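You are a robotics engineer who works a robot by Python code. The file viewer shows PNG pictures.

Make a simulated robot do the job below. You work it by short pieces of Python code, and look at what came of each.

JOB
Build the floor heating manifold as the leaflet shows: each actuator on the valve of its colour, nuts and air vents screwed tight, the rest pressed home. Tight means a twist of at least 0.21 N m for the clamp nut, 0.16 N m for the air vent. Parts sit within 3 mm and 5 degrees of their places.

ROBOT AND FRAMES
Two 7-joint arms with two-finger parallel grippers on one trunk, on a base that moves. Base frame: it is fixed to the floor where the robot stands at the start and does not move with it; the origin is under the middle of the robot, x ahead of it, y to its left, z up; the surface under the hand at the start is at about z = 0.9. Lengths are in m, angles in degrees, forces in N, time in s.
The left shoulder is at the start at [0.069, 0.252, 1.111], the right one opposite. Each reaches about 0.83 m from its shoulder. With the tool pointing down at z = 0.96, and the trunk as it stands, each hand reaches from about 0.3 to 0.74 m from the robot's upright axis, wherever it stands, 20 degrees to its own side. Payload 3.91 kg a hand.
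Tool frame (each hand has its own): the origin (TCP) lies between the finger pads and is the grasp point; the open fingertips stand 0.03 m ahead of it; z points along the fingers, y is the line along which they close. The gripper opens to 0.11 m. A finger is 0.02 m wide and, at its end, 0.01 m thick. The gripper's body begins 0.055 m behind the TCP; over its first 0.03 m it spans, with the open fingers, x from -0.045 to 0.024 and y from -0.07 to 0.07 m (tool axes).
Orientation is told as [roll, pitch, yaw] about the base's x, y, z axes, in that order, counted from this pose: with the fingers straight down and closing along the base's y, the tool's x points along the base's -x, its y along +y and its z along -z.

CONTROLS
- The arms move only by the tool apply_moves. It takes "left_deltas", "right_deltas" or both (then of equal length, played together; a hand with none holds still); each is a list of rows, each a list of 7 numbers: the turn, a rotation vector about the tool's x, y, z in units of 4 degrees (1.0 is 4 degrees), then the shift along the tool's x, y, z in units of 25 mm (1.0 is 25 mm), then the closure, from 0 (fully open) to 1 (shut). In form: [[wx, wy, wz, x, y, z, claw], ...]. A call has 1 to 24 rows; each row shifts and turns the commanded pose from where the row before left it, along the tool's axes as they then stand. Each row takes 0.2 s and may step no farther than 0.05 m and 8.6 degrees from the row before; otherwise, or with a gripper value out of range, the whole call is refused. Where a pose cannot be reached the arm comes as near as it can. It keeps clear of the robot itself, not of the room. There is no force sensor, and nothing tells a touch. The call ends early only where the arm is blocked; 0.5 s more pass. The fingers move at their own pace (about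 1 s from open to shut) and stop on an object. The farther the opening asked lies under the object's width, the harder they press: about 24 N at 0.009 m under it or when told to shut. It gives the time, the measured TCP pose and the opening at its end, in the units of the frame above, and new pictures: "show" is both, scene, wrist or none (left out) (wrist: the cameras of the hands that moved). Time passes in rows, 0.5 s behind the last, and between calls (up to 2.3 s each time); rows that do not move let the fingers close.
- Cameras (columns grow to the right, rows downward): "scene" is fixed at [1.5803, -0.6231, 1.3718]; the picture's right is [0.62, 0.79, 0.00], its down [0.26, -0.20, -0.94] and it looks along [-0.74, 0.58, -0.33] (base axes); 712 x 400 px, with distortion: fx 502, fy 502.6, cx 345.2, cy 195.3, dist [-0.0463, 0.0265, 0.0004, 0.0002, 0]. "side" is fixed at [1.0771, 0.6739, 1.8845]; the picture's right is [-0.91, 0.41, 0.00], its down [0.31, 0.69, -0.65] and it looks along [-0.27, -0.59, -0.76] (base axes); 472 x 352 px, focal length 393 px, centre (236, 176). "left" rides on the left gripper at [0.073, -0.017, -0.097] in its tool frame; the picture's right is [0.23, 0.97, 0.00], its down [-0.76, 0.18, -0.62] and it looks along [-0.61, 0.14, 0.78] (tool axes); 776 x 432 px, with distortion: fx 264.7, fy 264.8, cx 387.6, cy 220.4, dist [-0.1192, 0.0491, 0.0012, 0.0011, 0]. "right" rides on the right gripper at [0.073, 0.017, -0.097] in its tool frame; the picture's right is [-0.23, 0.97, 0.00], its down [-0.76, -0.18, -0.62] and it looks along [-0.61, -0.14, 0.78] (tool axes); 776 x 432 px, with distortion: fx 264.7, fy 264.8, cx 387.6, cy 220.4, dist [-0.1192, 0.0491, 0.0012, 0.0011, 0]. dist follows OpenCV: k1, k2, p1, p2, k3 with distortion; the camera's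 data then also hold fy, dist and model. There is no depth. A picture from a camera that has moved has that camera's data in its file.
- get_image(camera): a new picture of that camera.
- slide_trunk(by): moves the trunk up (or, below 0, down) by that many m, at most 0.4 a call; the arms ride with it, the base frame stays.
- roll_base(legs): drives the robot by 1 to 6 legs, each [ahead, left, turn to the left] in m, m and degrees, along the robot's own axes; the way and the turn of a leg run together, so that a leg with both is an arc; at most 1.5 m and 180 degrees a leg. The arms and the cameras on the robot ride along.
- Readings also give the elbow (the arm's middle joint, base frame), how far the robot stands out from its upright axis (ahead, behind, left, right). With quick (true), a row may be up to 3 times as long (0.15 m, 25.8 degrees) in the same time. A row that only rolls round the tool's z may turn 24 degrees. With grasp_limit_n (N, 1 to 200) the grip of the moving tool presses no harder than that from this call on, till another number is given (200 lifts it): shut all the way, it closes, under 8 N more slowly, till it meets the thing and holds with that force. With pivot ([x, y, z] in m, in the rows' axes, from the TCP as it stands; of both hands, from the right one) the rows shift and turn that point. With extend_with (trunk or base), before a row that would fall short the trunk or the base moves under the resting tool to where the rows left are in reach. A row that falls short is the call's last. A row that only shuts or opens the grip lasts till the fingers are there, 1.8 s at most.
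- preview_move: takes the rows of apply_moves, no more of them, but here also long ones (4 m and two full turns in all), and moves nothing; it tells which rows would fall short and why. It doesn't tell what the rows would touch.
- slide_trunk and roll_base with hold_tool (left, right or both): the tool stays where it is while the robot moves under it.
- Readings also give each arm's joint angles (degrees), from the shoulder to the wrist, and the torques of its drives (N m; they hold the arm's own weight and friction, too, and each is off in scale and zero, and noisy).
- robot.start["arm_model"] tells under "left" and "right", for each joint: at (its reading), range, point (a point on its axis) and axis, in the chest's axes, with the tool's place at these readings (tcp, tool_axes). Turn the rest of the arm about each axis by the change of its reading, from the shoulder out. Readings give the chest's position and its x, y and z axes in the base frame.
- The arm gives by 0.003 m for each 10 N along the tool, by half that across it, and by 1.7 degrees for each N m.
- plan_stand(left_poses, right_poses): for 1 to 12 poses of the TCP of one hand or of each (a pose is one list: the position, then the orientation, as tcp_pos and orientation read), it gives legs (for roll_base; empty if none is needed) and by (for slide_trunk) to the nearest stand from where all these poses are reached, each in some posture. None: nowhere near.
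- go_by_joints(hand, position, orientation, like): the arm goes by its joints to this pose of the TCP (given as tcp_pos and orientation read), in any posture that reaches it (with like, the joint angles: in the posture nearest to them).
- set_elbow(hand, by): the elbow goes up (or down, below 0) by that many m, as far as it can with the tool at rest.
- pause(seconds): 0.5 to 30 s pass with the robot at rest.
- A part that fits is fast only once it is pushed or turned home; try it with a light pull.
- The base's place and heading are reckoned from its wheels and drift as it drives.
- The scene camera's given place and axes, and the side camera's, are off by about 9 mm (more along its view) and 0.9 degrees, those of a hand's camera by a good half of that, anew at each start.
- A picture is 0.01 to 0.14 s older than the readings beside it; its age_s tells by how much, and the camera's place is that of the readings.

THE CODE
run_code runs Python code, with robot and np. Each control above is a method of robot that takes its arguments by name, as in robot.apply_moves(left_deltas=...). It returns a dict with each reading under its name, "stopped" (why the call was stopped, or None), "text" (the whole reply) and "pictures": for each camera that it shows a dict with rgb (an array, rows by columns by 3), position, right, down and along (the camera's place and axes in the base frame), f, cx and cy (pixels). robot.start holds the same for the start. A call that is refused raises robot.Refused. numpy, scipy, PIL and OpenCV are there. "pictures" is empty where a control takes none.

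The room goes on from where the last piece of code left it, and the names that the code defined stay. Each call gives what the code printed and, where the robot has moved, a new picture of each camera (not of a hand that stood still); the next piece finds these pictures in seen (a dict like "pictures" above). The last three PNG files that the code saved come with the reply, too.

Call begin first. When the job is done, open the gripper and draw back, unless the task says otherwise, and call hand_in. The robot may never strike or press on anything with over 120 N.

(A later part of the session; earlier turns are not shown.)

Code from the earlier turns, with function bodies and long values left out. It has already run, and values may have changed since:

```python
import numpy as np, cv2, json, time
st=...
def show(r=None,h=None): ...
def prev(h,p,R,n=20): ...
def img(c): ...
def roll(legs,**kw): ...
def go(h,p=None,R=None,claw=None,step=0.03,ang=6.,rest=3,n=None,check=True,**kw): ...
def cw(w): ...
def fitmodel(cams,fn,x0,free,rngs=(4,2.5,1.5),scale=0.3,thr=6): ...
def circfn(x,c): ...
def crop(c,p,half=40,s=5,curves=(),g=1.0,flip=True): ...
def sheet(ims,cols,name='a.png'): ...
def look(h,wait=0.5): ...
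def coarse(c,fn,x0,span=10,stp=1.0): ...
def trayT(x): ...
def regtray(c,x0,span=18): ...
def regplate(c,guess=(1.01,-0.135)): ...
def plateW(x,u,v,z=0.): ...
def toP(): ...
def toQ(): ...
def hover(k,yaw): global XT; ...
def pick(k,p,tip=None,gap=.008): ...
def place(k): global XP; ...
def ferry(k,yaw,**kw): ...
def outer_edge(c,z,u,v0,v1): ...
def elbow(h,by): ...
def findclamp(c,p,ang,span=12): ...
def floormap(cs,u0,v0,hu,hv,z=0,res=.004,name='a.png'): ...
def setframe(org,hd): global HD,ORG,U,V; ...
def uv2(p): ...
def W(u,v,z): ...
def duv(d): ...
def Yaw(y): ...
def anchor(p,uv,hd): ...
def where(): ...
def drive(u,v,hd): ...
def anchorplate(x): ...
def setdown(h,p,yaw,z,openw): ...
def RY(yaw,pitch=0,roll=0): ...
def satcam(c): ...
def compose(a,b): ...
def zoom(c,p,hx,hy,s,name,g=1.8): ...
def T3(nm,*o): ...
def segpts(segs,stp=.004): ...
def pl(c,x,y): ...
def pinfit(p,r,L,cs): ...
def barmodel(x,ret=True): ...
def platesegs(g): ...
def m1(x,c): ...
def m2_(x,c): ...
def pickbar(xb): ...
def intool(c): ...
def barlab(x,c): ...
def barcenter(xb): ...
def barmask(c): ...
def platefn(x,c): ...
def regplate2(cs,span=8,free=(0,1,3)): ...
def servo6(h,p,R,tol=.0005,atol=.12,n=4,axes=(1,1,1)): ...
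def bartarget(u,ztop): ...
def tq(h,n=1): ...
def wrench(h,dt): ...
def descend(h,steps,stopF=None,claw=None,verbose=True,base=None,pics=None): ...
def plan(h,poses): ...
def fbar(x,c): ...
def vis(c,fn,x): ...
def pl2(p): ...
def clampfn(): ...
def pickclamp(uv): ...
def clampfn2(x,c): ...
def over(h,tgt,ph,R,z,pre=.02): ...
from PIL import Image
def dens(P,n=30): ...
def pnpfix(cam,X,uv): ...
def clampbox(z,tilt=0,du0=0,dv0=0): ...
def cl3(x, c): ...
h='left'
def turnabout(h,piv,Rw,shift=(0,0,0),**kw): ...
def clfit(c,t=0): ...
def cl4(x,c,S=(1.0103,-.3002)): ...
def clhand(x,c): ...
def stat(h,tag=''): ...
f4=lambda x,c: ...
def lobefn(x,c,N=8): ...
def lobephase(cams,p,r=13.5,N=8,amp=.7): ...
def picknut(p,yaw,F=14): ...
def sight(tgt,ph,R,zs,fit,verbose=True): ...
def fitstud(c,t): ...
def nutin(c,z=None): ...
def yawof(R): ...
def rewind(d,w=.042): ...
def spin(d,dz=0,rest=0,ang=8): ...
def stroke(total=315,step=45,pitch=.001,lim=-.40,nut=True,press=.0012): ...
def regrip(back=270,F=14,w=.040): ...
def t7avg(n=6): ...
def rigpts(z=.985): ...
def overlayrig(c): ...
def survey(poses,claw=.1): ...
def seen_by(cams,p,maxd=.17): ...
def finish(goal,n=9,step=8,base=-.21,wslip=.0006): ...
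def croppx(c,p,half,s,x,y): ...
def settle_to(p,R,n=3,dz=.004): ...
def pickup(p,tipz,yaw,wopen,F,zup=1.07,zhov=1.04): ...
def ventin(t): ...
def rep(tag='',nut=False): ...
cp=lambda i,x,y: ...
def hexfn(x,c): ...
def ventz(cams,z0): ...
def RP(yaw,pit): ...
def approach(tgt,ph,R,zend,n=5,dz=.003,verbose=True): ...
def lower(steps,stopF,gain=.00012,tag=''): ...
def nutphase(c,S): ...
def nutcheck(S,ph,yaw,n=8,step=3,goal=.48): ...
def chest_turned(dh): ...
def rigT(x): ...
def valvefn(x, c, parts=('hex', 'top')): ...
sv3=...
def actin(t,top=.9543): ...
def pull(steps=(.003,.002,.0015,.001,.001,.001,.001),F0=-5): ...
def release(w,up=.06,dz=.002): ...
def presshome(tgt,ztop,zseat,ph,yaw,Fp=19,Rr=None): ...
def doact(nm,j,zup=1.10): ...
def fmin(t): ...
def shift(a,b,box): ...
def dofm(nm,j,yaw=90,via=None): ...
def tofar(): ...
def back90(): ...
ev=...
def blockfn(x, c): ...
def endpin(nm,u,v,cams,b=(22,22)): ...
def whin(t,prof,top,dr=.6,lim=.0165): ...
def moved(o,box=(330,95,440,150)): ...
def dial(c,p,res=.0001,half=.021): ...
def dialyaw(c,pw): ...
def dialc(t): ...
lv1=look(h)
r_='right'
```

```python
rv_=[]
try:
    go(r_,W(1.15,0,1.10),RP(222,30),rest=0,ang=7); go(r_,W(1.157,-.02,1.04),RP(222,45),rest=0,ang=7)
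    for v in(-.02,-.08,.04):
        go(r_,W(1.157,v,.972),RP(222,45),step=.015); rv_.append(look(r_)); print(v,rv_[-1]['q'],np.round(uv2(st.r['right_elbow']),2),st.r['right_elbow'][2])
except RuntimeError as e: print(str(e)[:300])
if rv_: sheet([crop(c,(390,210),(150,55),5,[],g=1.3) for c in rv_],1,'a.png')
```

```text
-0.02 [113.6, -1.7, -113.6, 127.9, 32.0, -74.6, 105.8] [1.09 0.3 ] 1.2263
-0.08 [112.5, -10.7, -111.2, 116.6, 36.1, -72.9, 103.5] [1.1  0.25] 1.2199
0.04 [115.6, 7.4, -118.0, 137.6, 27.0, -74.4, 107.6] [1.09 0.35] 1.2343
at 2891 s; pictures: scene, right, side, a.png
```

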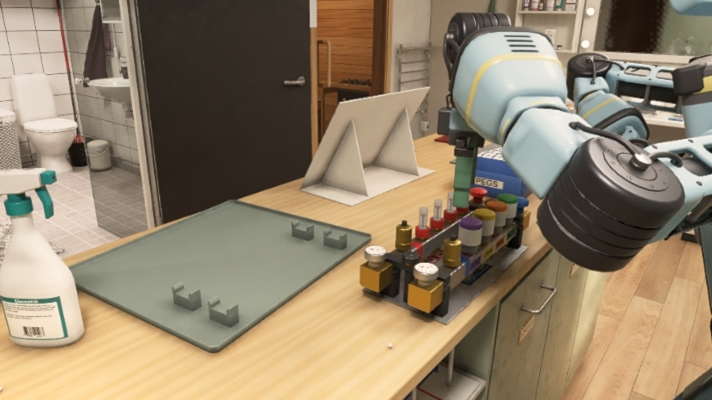

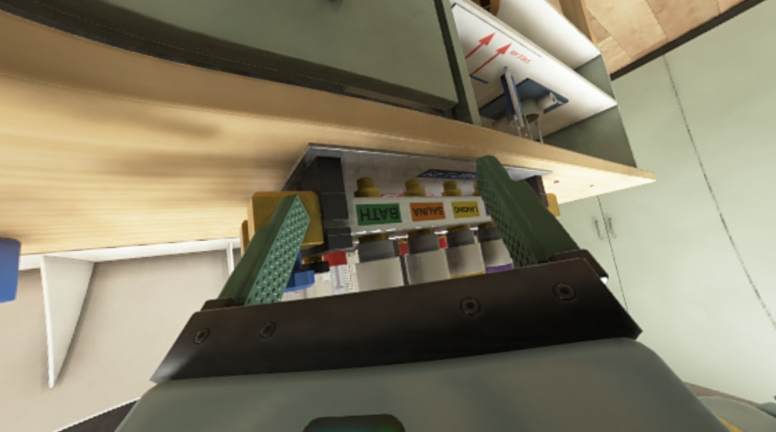

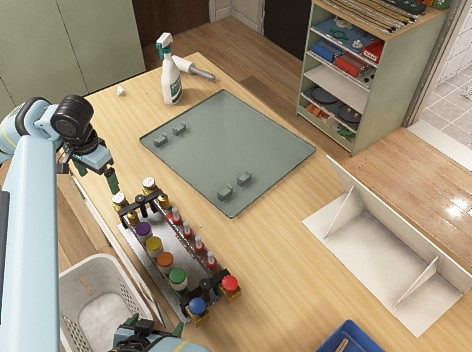

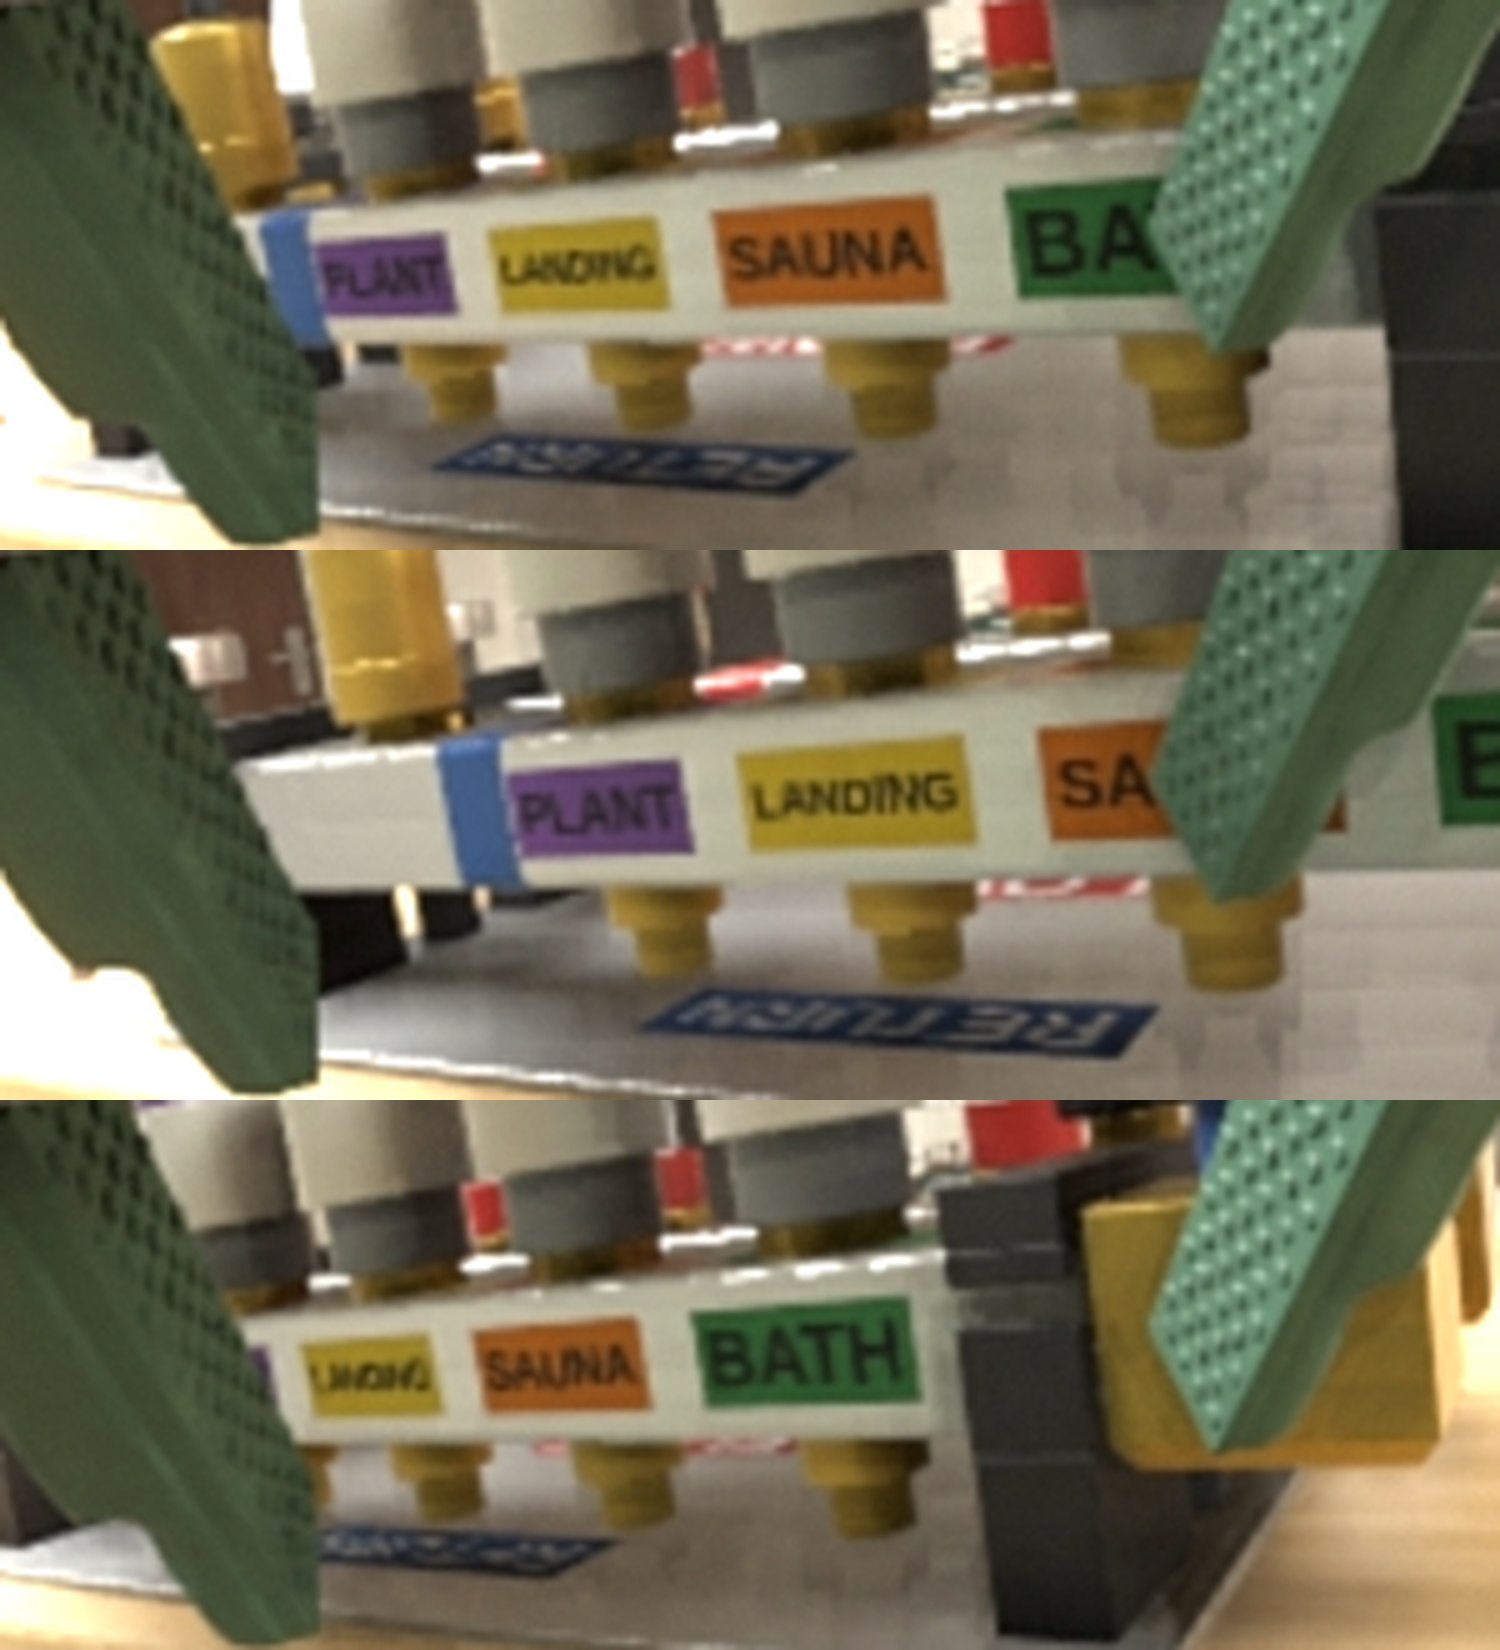

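```python
try:
    go(r_,W(1.15,.04,1.07),RP(235,38),step=.02,rest=0); go(r_,W(1.07,.14,1.07),RP(250,40),rest=0); go(r_,W(1.07,.145,.982),RP(250,43),step=.012); lv2=look(r_); print(lv2['q'])
    sheet([crop(lv2,W(1.01,.065,.98),(130,60),6,[],g=1.3)],1,'a.png')
except RuntimeError as e: print(str(e)[:300])
```

```text
[123.3, 41.1, -124.4, 129.6, 53.6, -25.5, 40.3]
at 2897 s; pictures: scene, right, side, a.png
```

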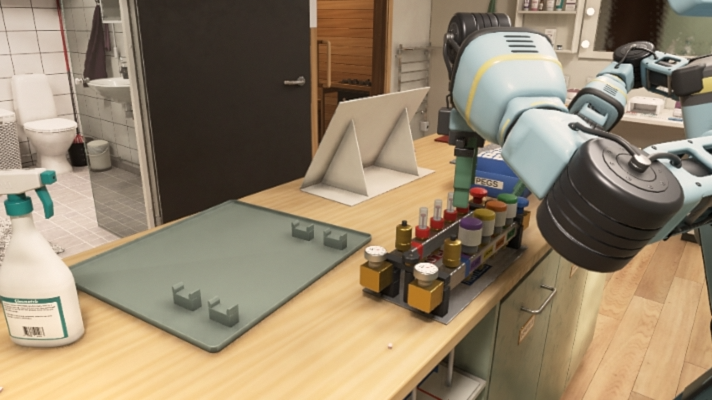

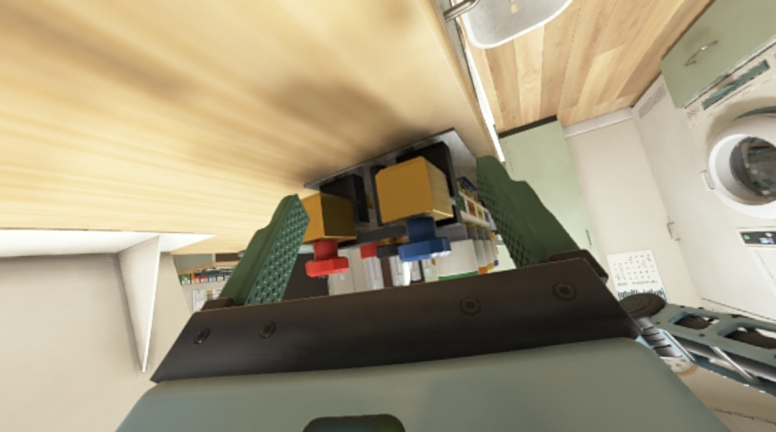

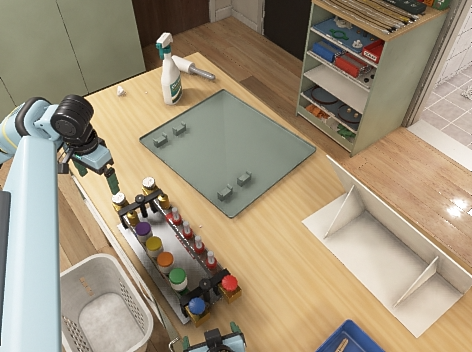

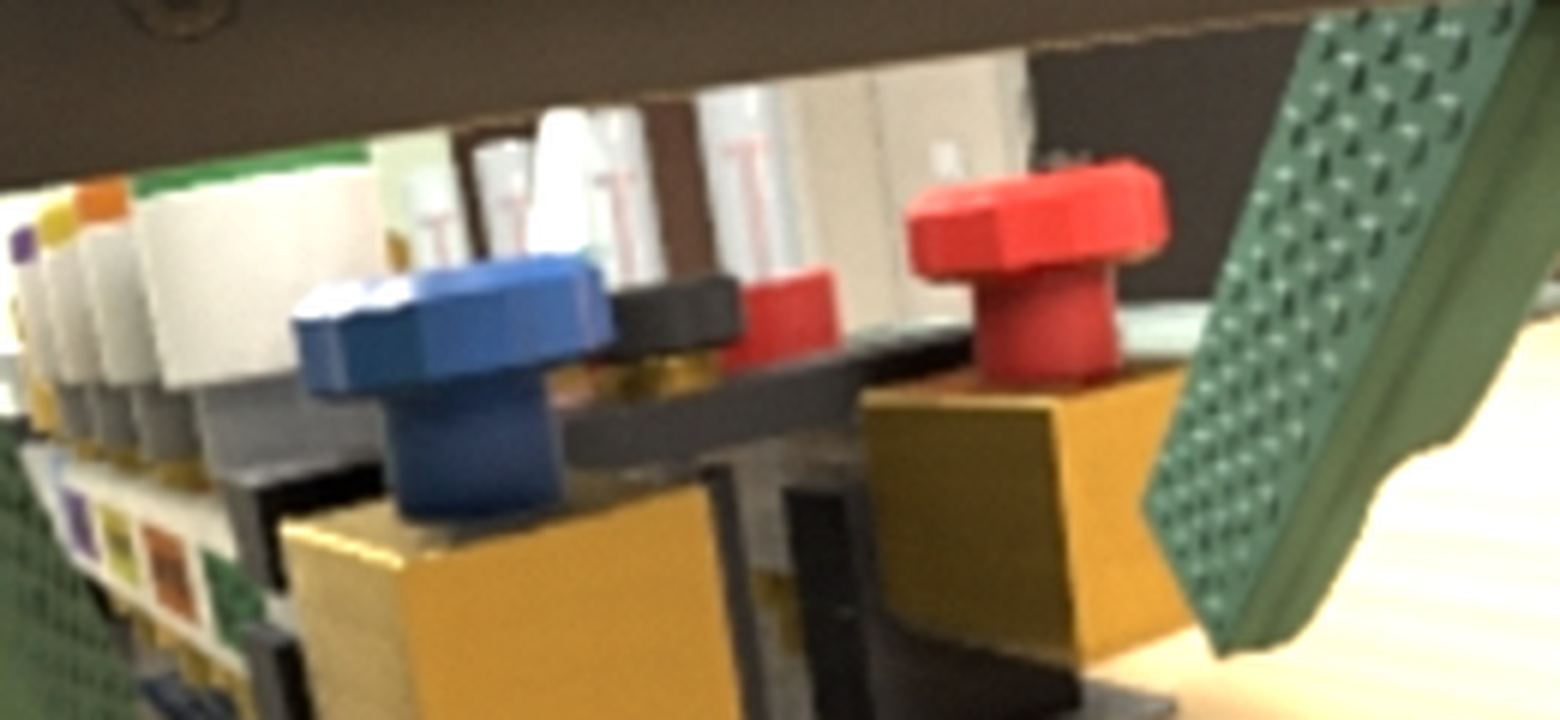

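```python
go(r_,W(1.07,.15,1.10),step=.02,rest=0); go(r_,W(1.05,.30,1.25),RY(180),claw=0,ang=7)
fv_=survey([(.99,-.30,1.10,180),(.99,-.14,1.13,180),(.99,.03,1.10,180)],claw=.11)
def phase(c,S):
    c=dict(c); c['mask']=np.full((432,776),255,np.uint8); p0=W(*S,.9912)
    d,s=coarse(c,lambda x,c:circfn(np.r_[p0*1000,13.4],c),np.zeros(4),5,.5); best=None
    for ph in range(0,45,9):
        x,q=fitmodel([c],lobefn,np.r_[(p0+d)*1000,13.4,ph+HD,.7],(0,1,3,4),rngs=(2,1.5,1.2))
        if best is None or q[1]<best[1][1]: best=(x,q)
    return round((best[0][4]-HD)%45,1),best[1][1],best[0]
a=phase(fv_[0],(1.01,-.3004)); b=phase(fv_[2],(1.0106,.0292)); print('nut R now',a[:2],'(left at 38.4)  nut L now',b[:2],'earlier',[phase(k,(1.0106,.0292))[:2] for k in (sv3[3],ev[0],ev[5])])
sheet([crop(k,(388,150),(250,140),2.1,[]) for k in fv_],1,'a.png')
go(h,W(1.05,-.28,1.25),RY(180),claw=0); show()
s0=robot.start['pictures']; s1={k:img(k) for k in('scene','side')}
im=Image.new('RGB',(1424,752)); 
for i,s in enumerate((s0,s1)): im.paste(Image.fromarray(s['scene']['rgb']),(712*i,0)); im.paste(Image.fromarray(s['side']['rgb']),(712*i,400))
im.save('b.png')
```

```text
nut R now (np.float64(38.3), 0.26) (left at 38.4)  nut L now (np.float64(30.0), 0.17) earlier [(np.float64(30.5), 0.14), (np.float64(30.6), 0.22), (np.float64(31.8), 0.33)]
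left pos [1.1837, -0.011, 1.2509] ori [0.0, 0.0, -160.9] w 0.1099 q [142.1, 61.0, -93.2, 99.1, 111.4, -113.0, 40.9] elb [1.4516, -0.089, 1.3108]
right pos [0.9948, 0.532, 1.2509] ori [0.0, -0.1, -160.7] w 0.1099 q [153.5, 42.9, -107.6, 104.2, 124.6, -96.4, 59.0] elb [1.0798, 0.8277, 1.3907]
base [1.4559, 0.4743, -160.1] trunk [-0.464, 0.05] chest [1.4366, 0.4663, 1.2148] out [0.475, 0.28, 0.597, 0.532]
at 2912 s; pictures: scene, right, left, side, a.png, b.png
```

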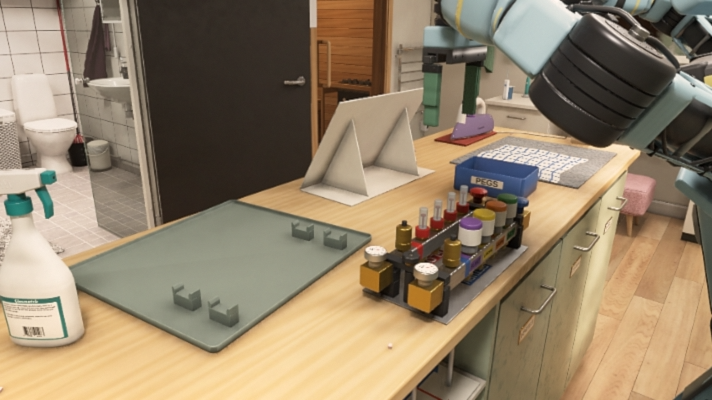

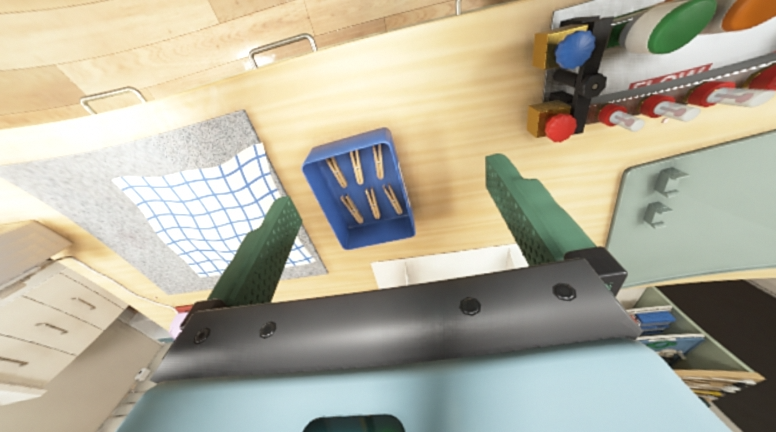

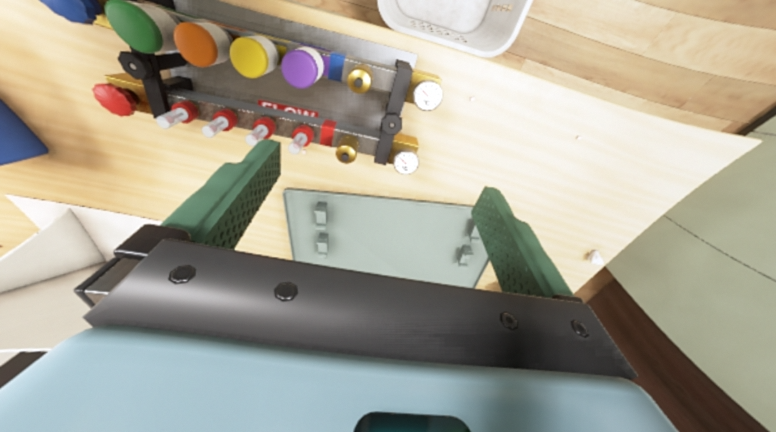

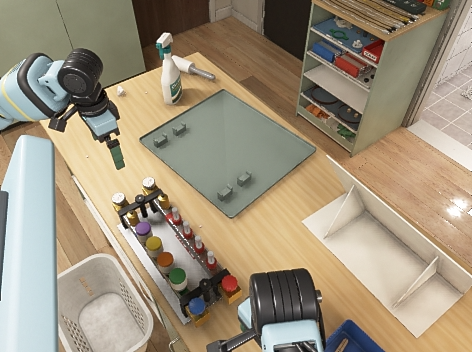

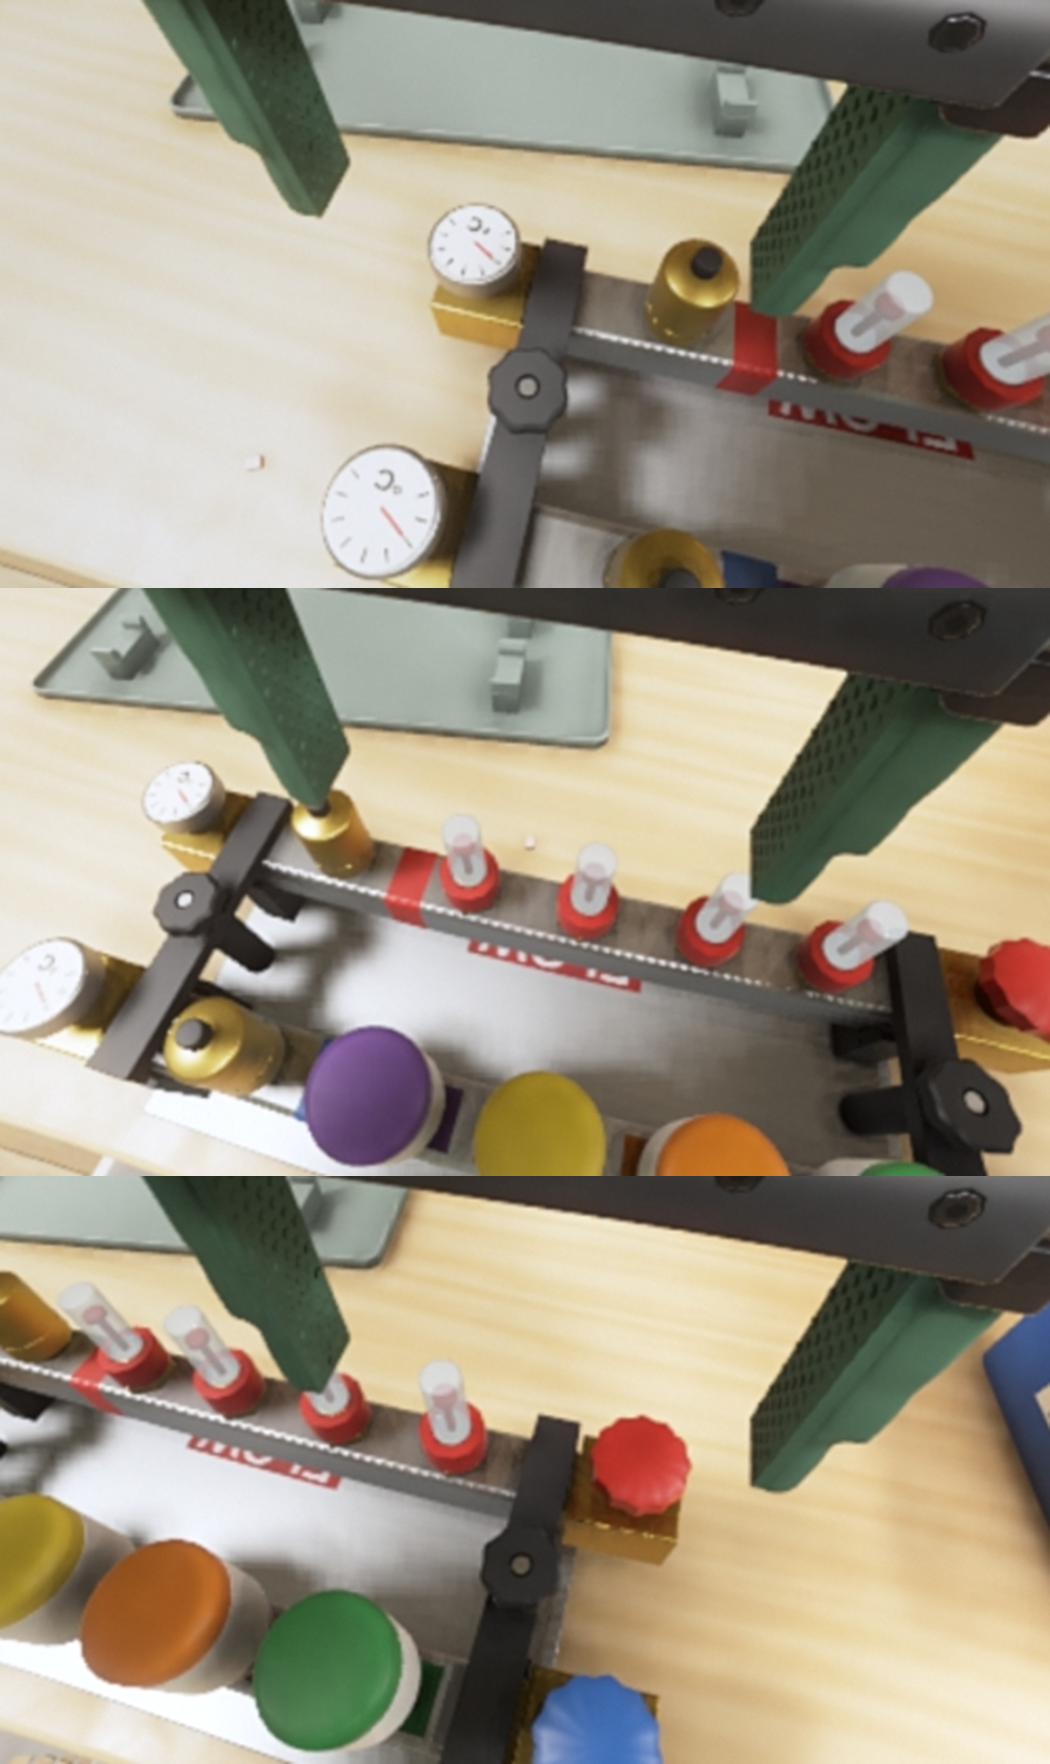

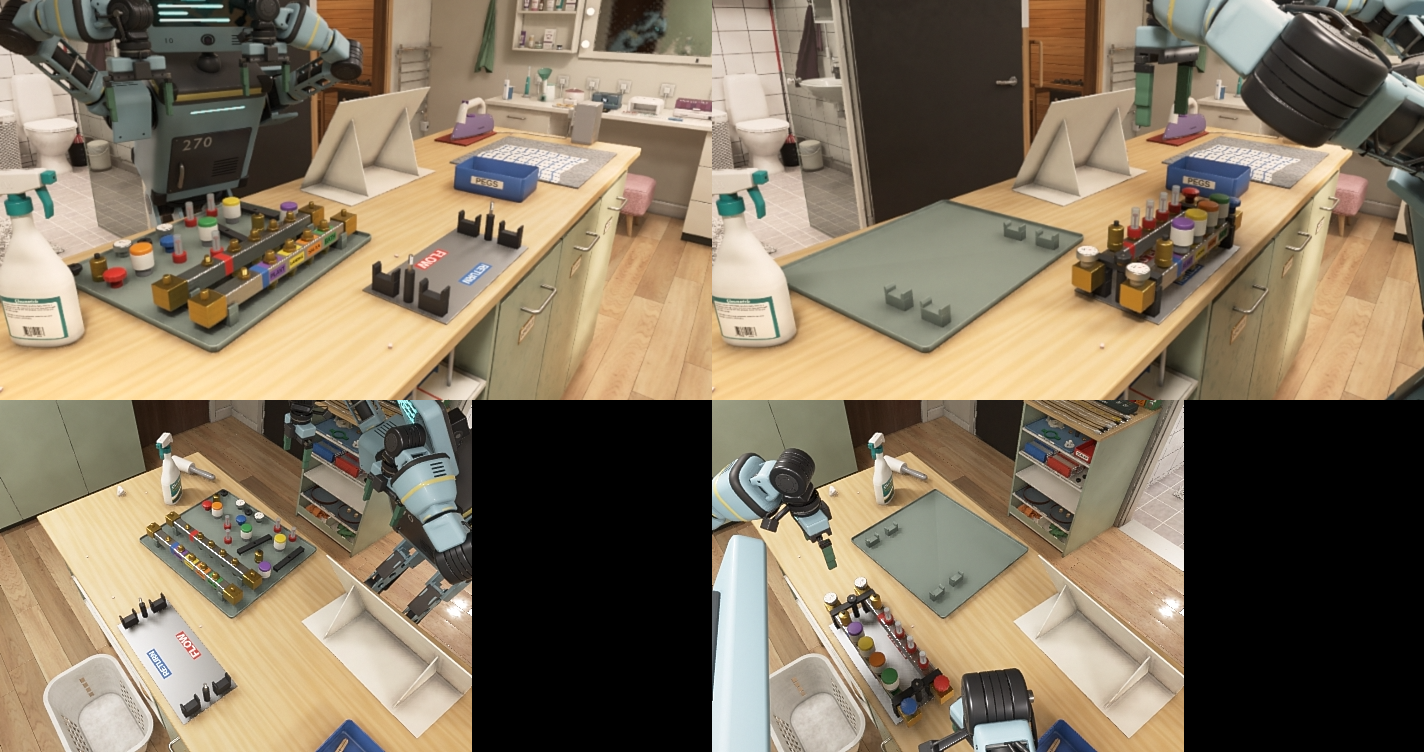

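```python
from PIL import Image
r = robot.pause(seconds=1.0)
print(r["text"][:1500])
for c in ["scene","side"]:
    p = robot.get_image(camera=c)["pictures"][c]
    im = Image.fromarray(np.asarray(p["rgb"]).astype(np.uint8))
    im = im.resize((im.width*2, im.height*2), Image.LANCZOS)
    im.save(f"final_{c}.png")
```

```text
t: 2912.8
left_tcp_pos: [1.1836, -0.0109, 1.2509]
left_orientation: [0.0, 0.0, -160.9]
left_gripper_width: 0.1099
left_joint angles: [142.1, 61.0, -93.2, 99.1, 111.4, -113.0, 40.9]
left_joint torques: [12.29, -5.87, 5.93, -0.89, 0.03, 0.02, -0.13]
left_elbow: [1.4516, -0.089, 1.3108]
right_tcp_pos: [0.9948, 0.532, 1.2508]
right_orientation: [0.0, -0.1, -160.7]
right_gripper_width: 0.1099
right_joint angles: [153.5, 42.9, -107.6, 104.2, 124.6, -96.4, 59.0]
right_joint torques: [9.19, -4.05, 4.53, -3.73, -0.03, 0.11, -0.13]
right_elbow: [1.0798, 0.8277, 1.3907]
trunk travel left (down, up): [-0.464, 0.05]
robot x, y, heading: [1.4558, 0.4743, -160.1]
stands out: [0.475, 0.28, 0.597, 0.532]
chest position: [1.4366, 0.4663, 1.2148]
chest axes: [[-0.8912, -0.3275, -0.3137], [0.3449, -0.9386, 0.0], [-0.2944, -0.1082, 0.9495]]
at 2913 s; pictures: scene, side, final_scene.png, final_side.png
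```

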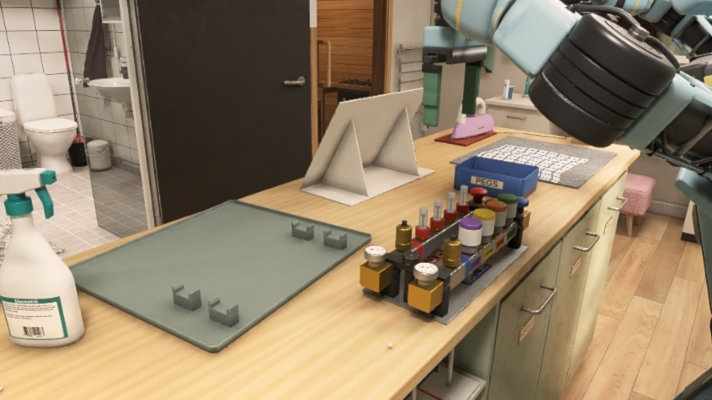

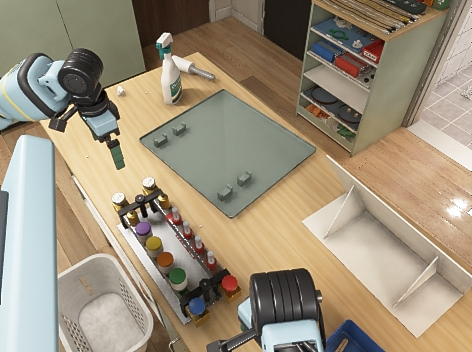

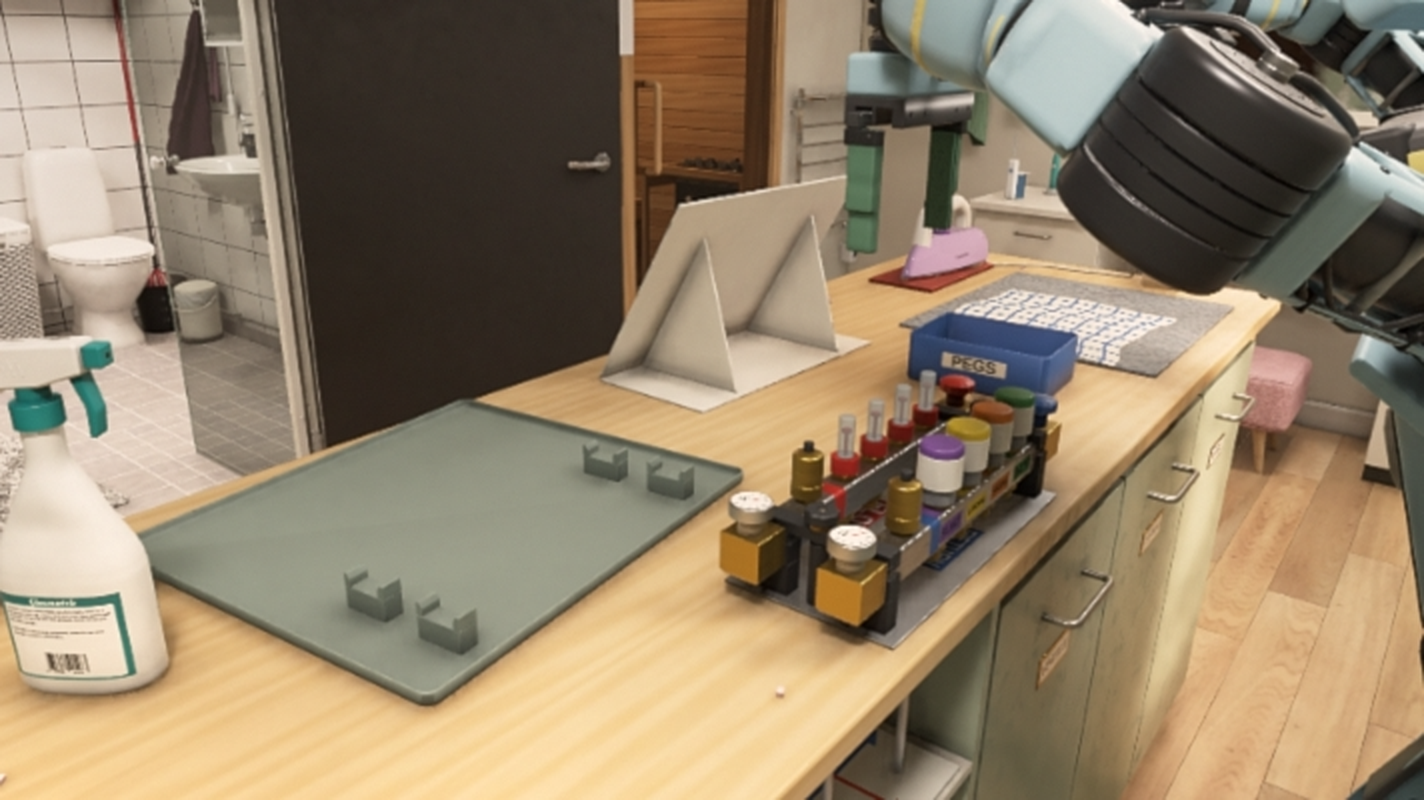

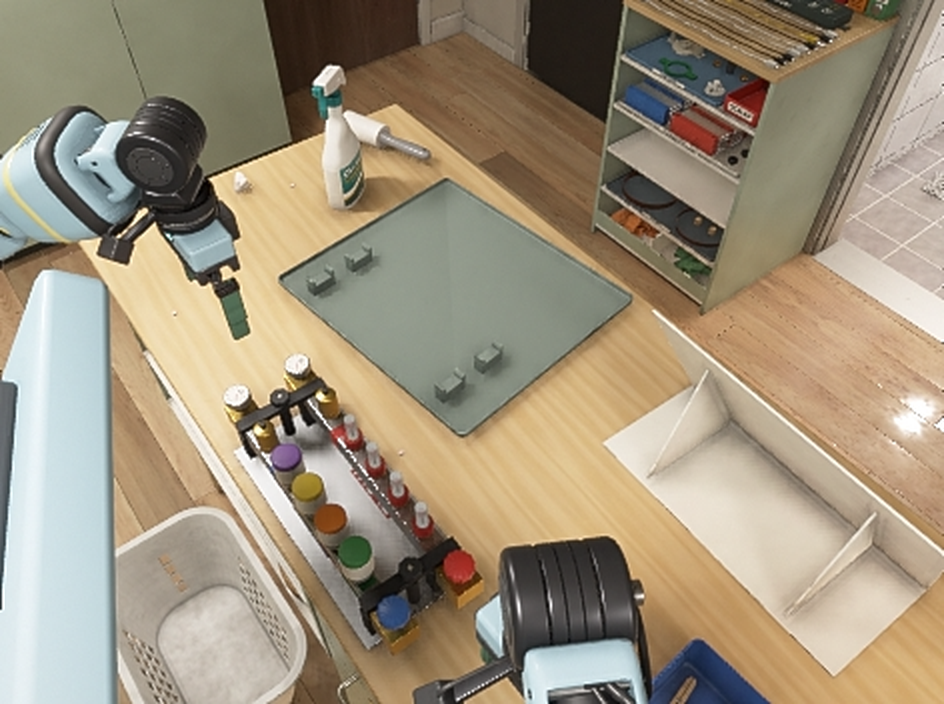

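Request:
hand_in()

```text
Handed in.
```

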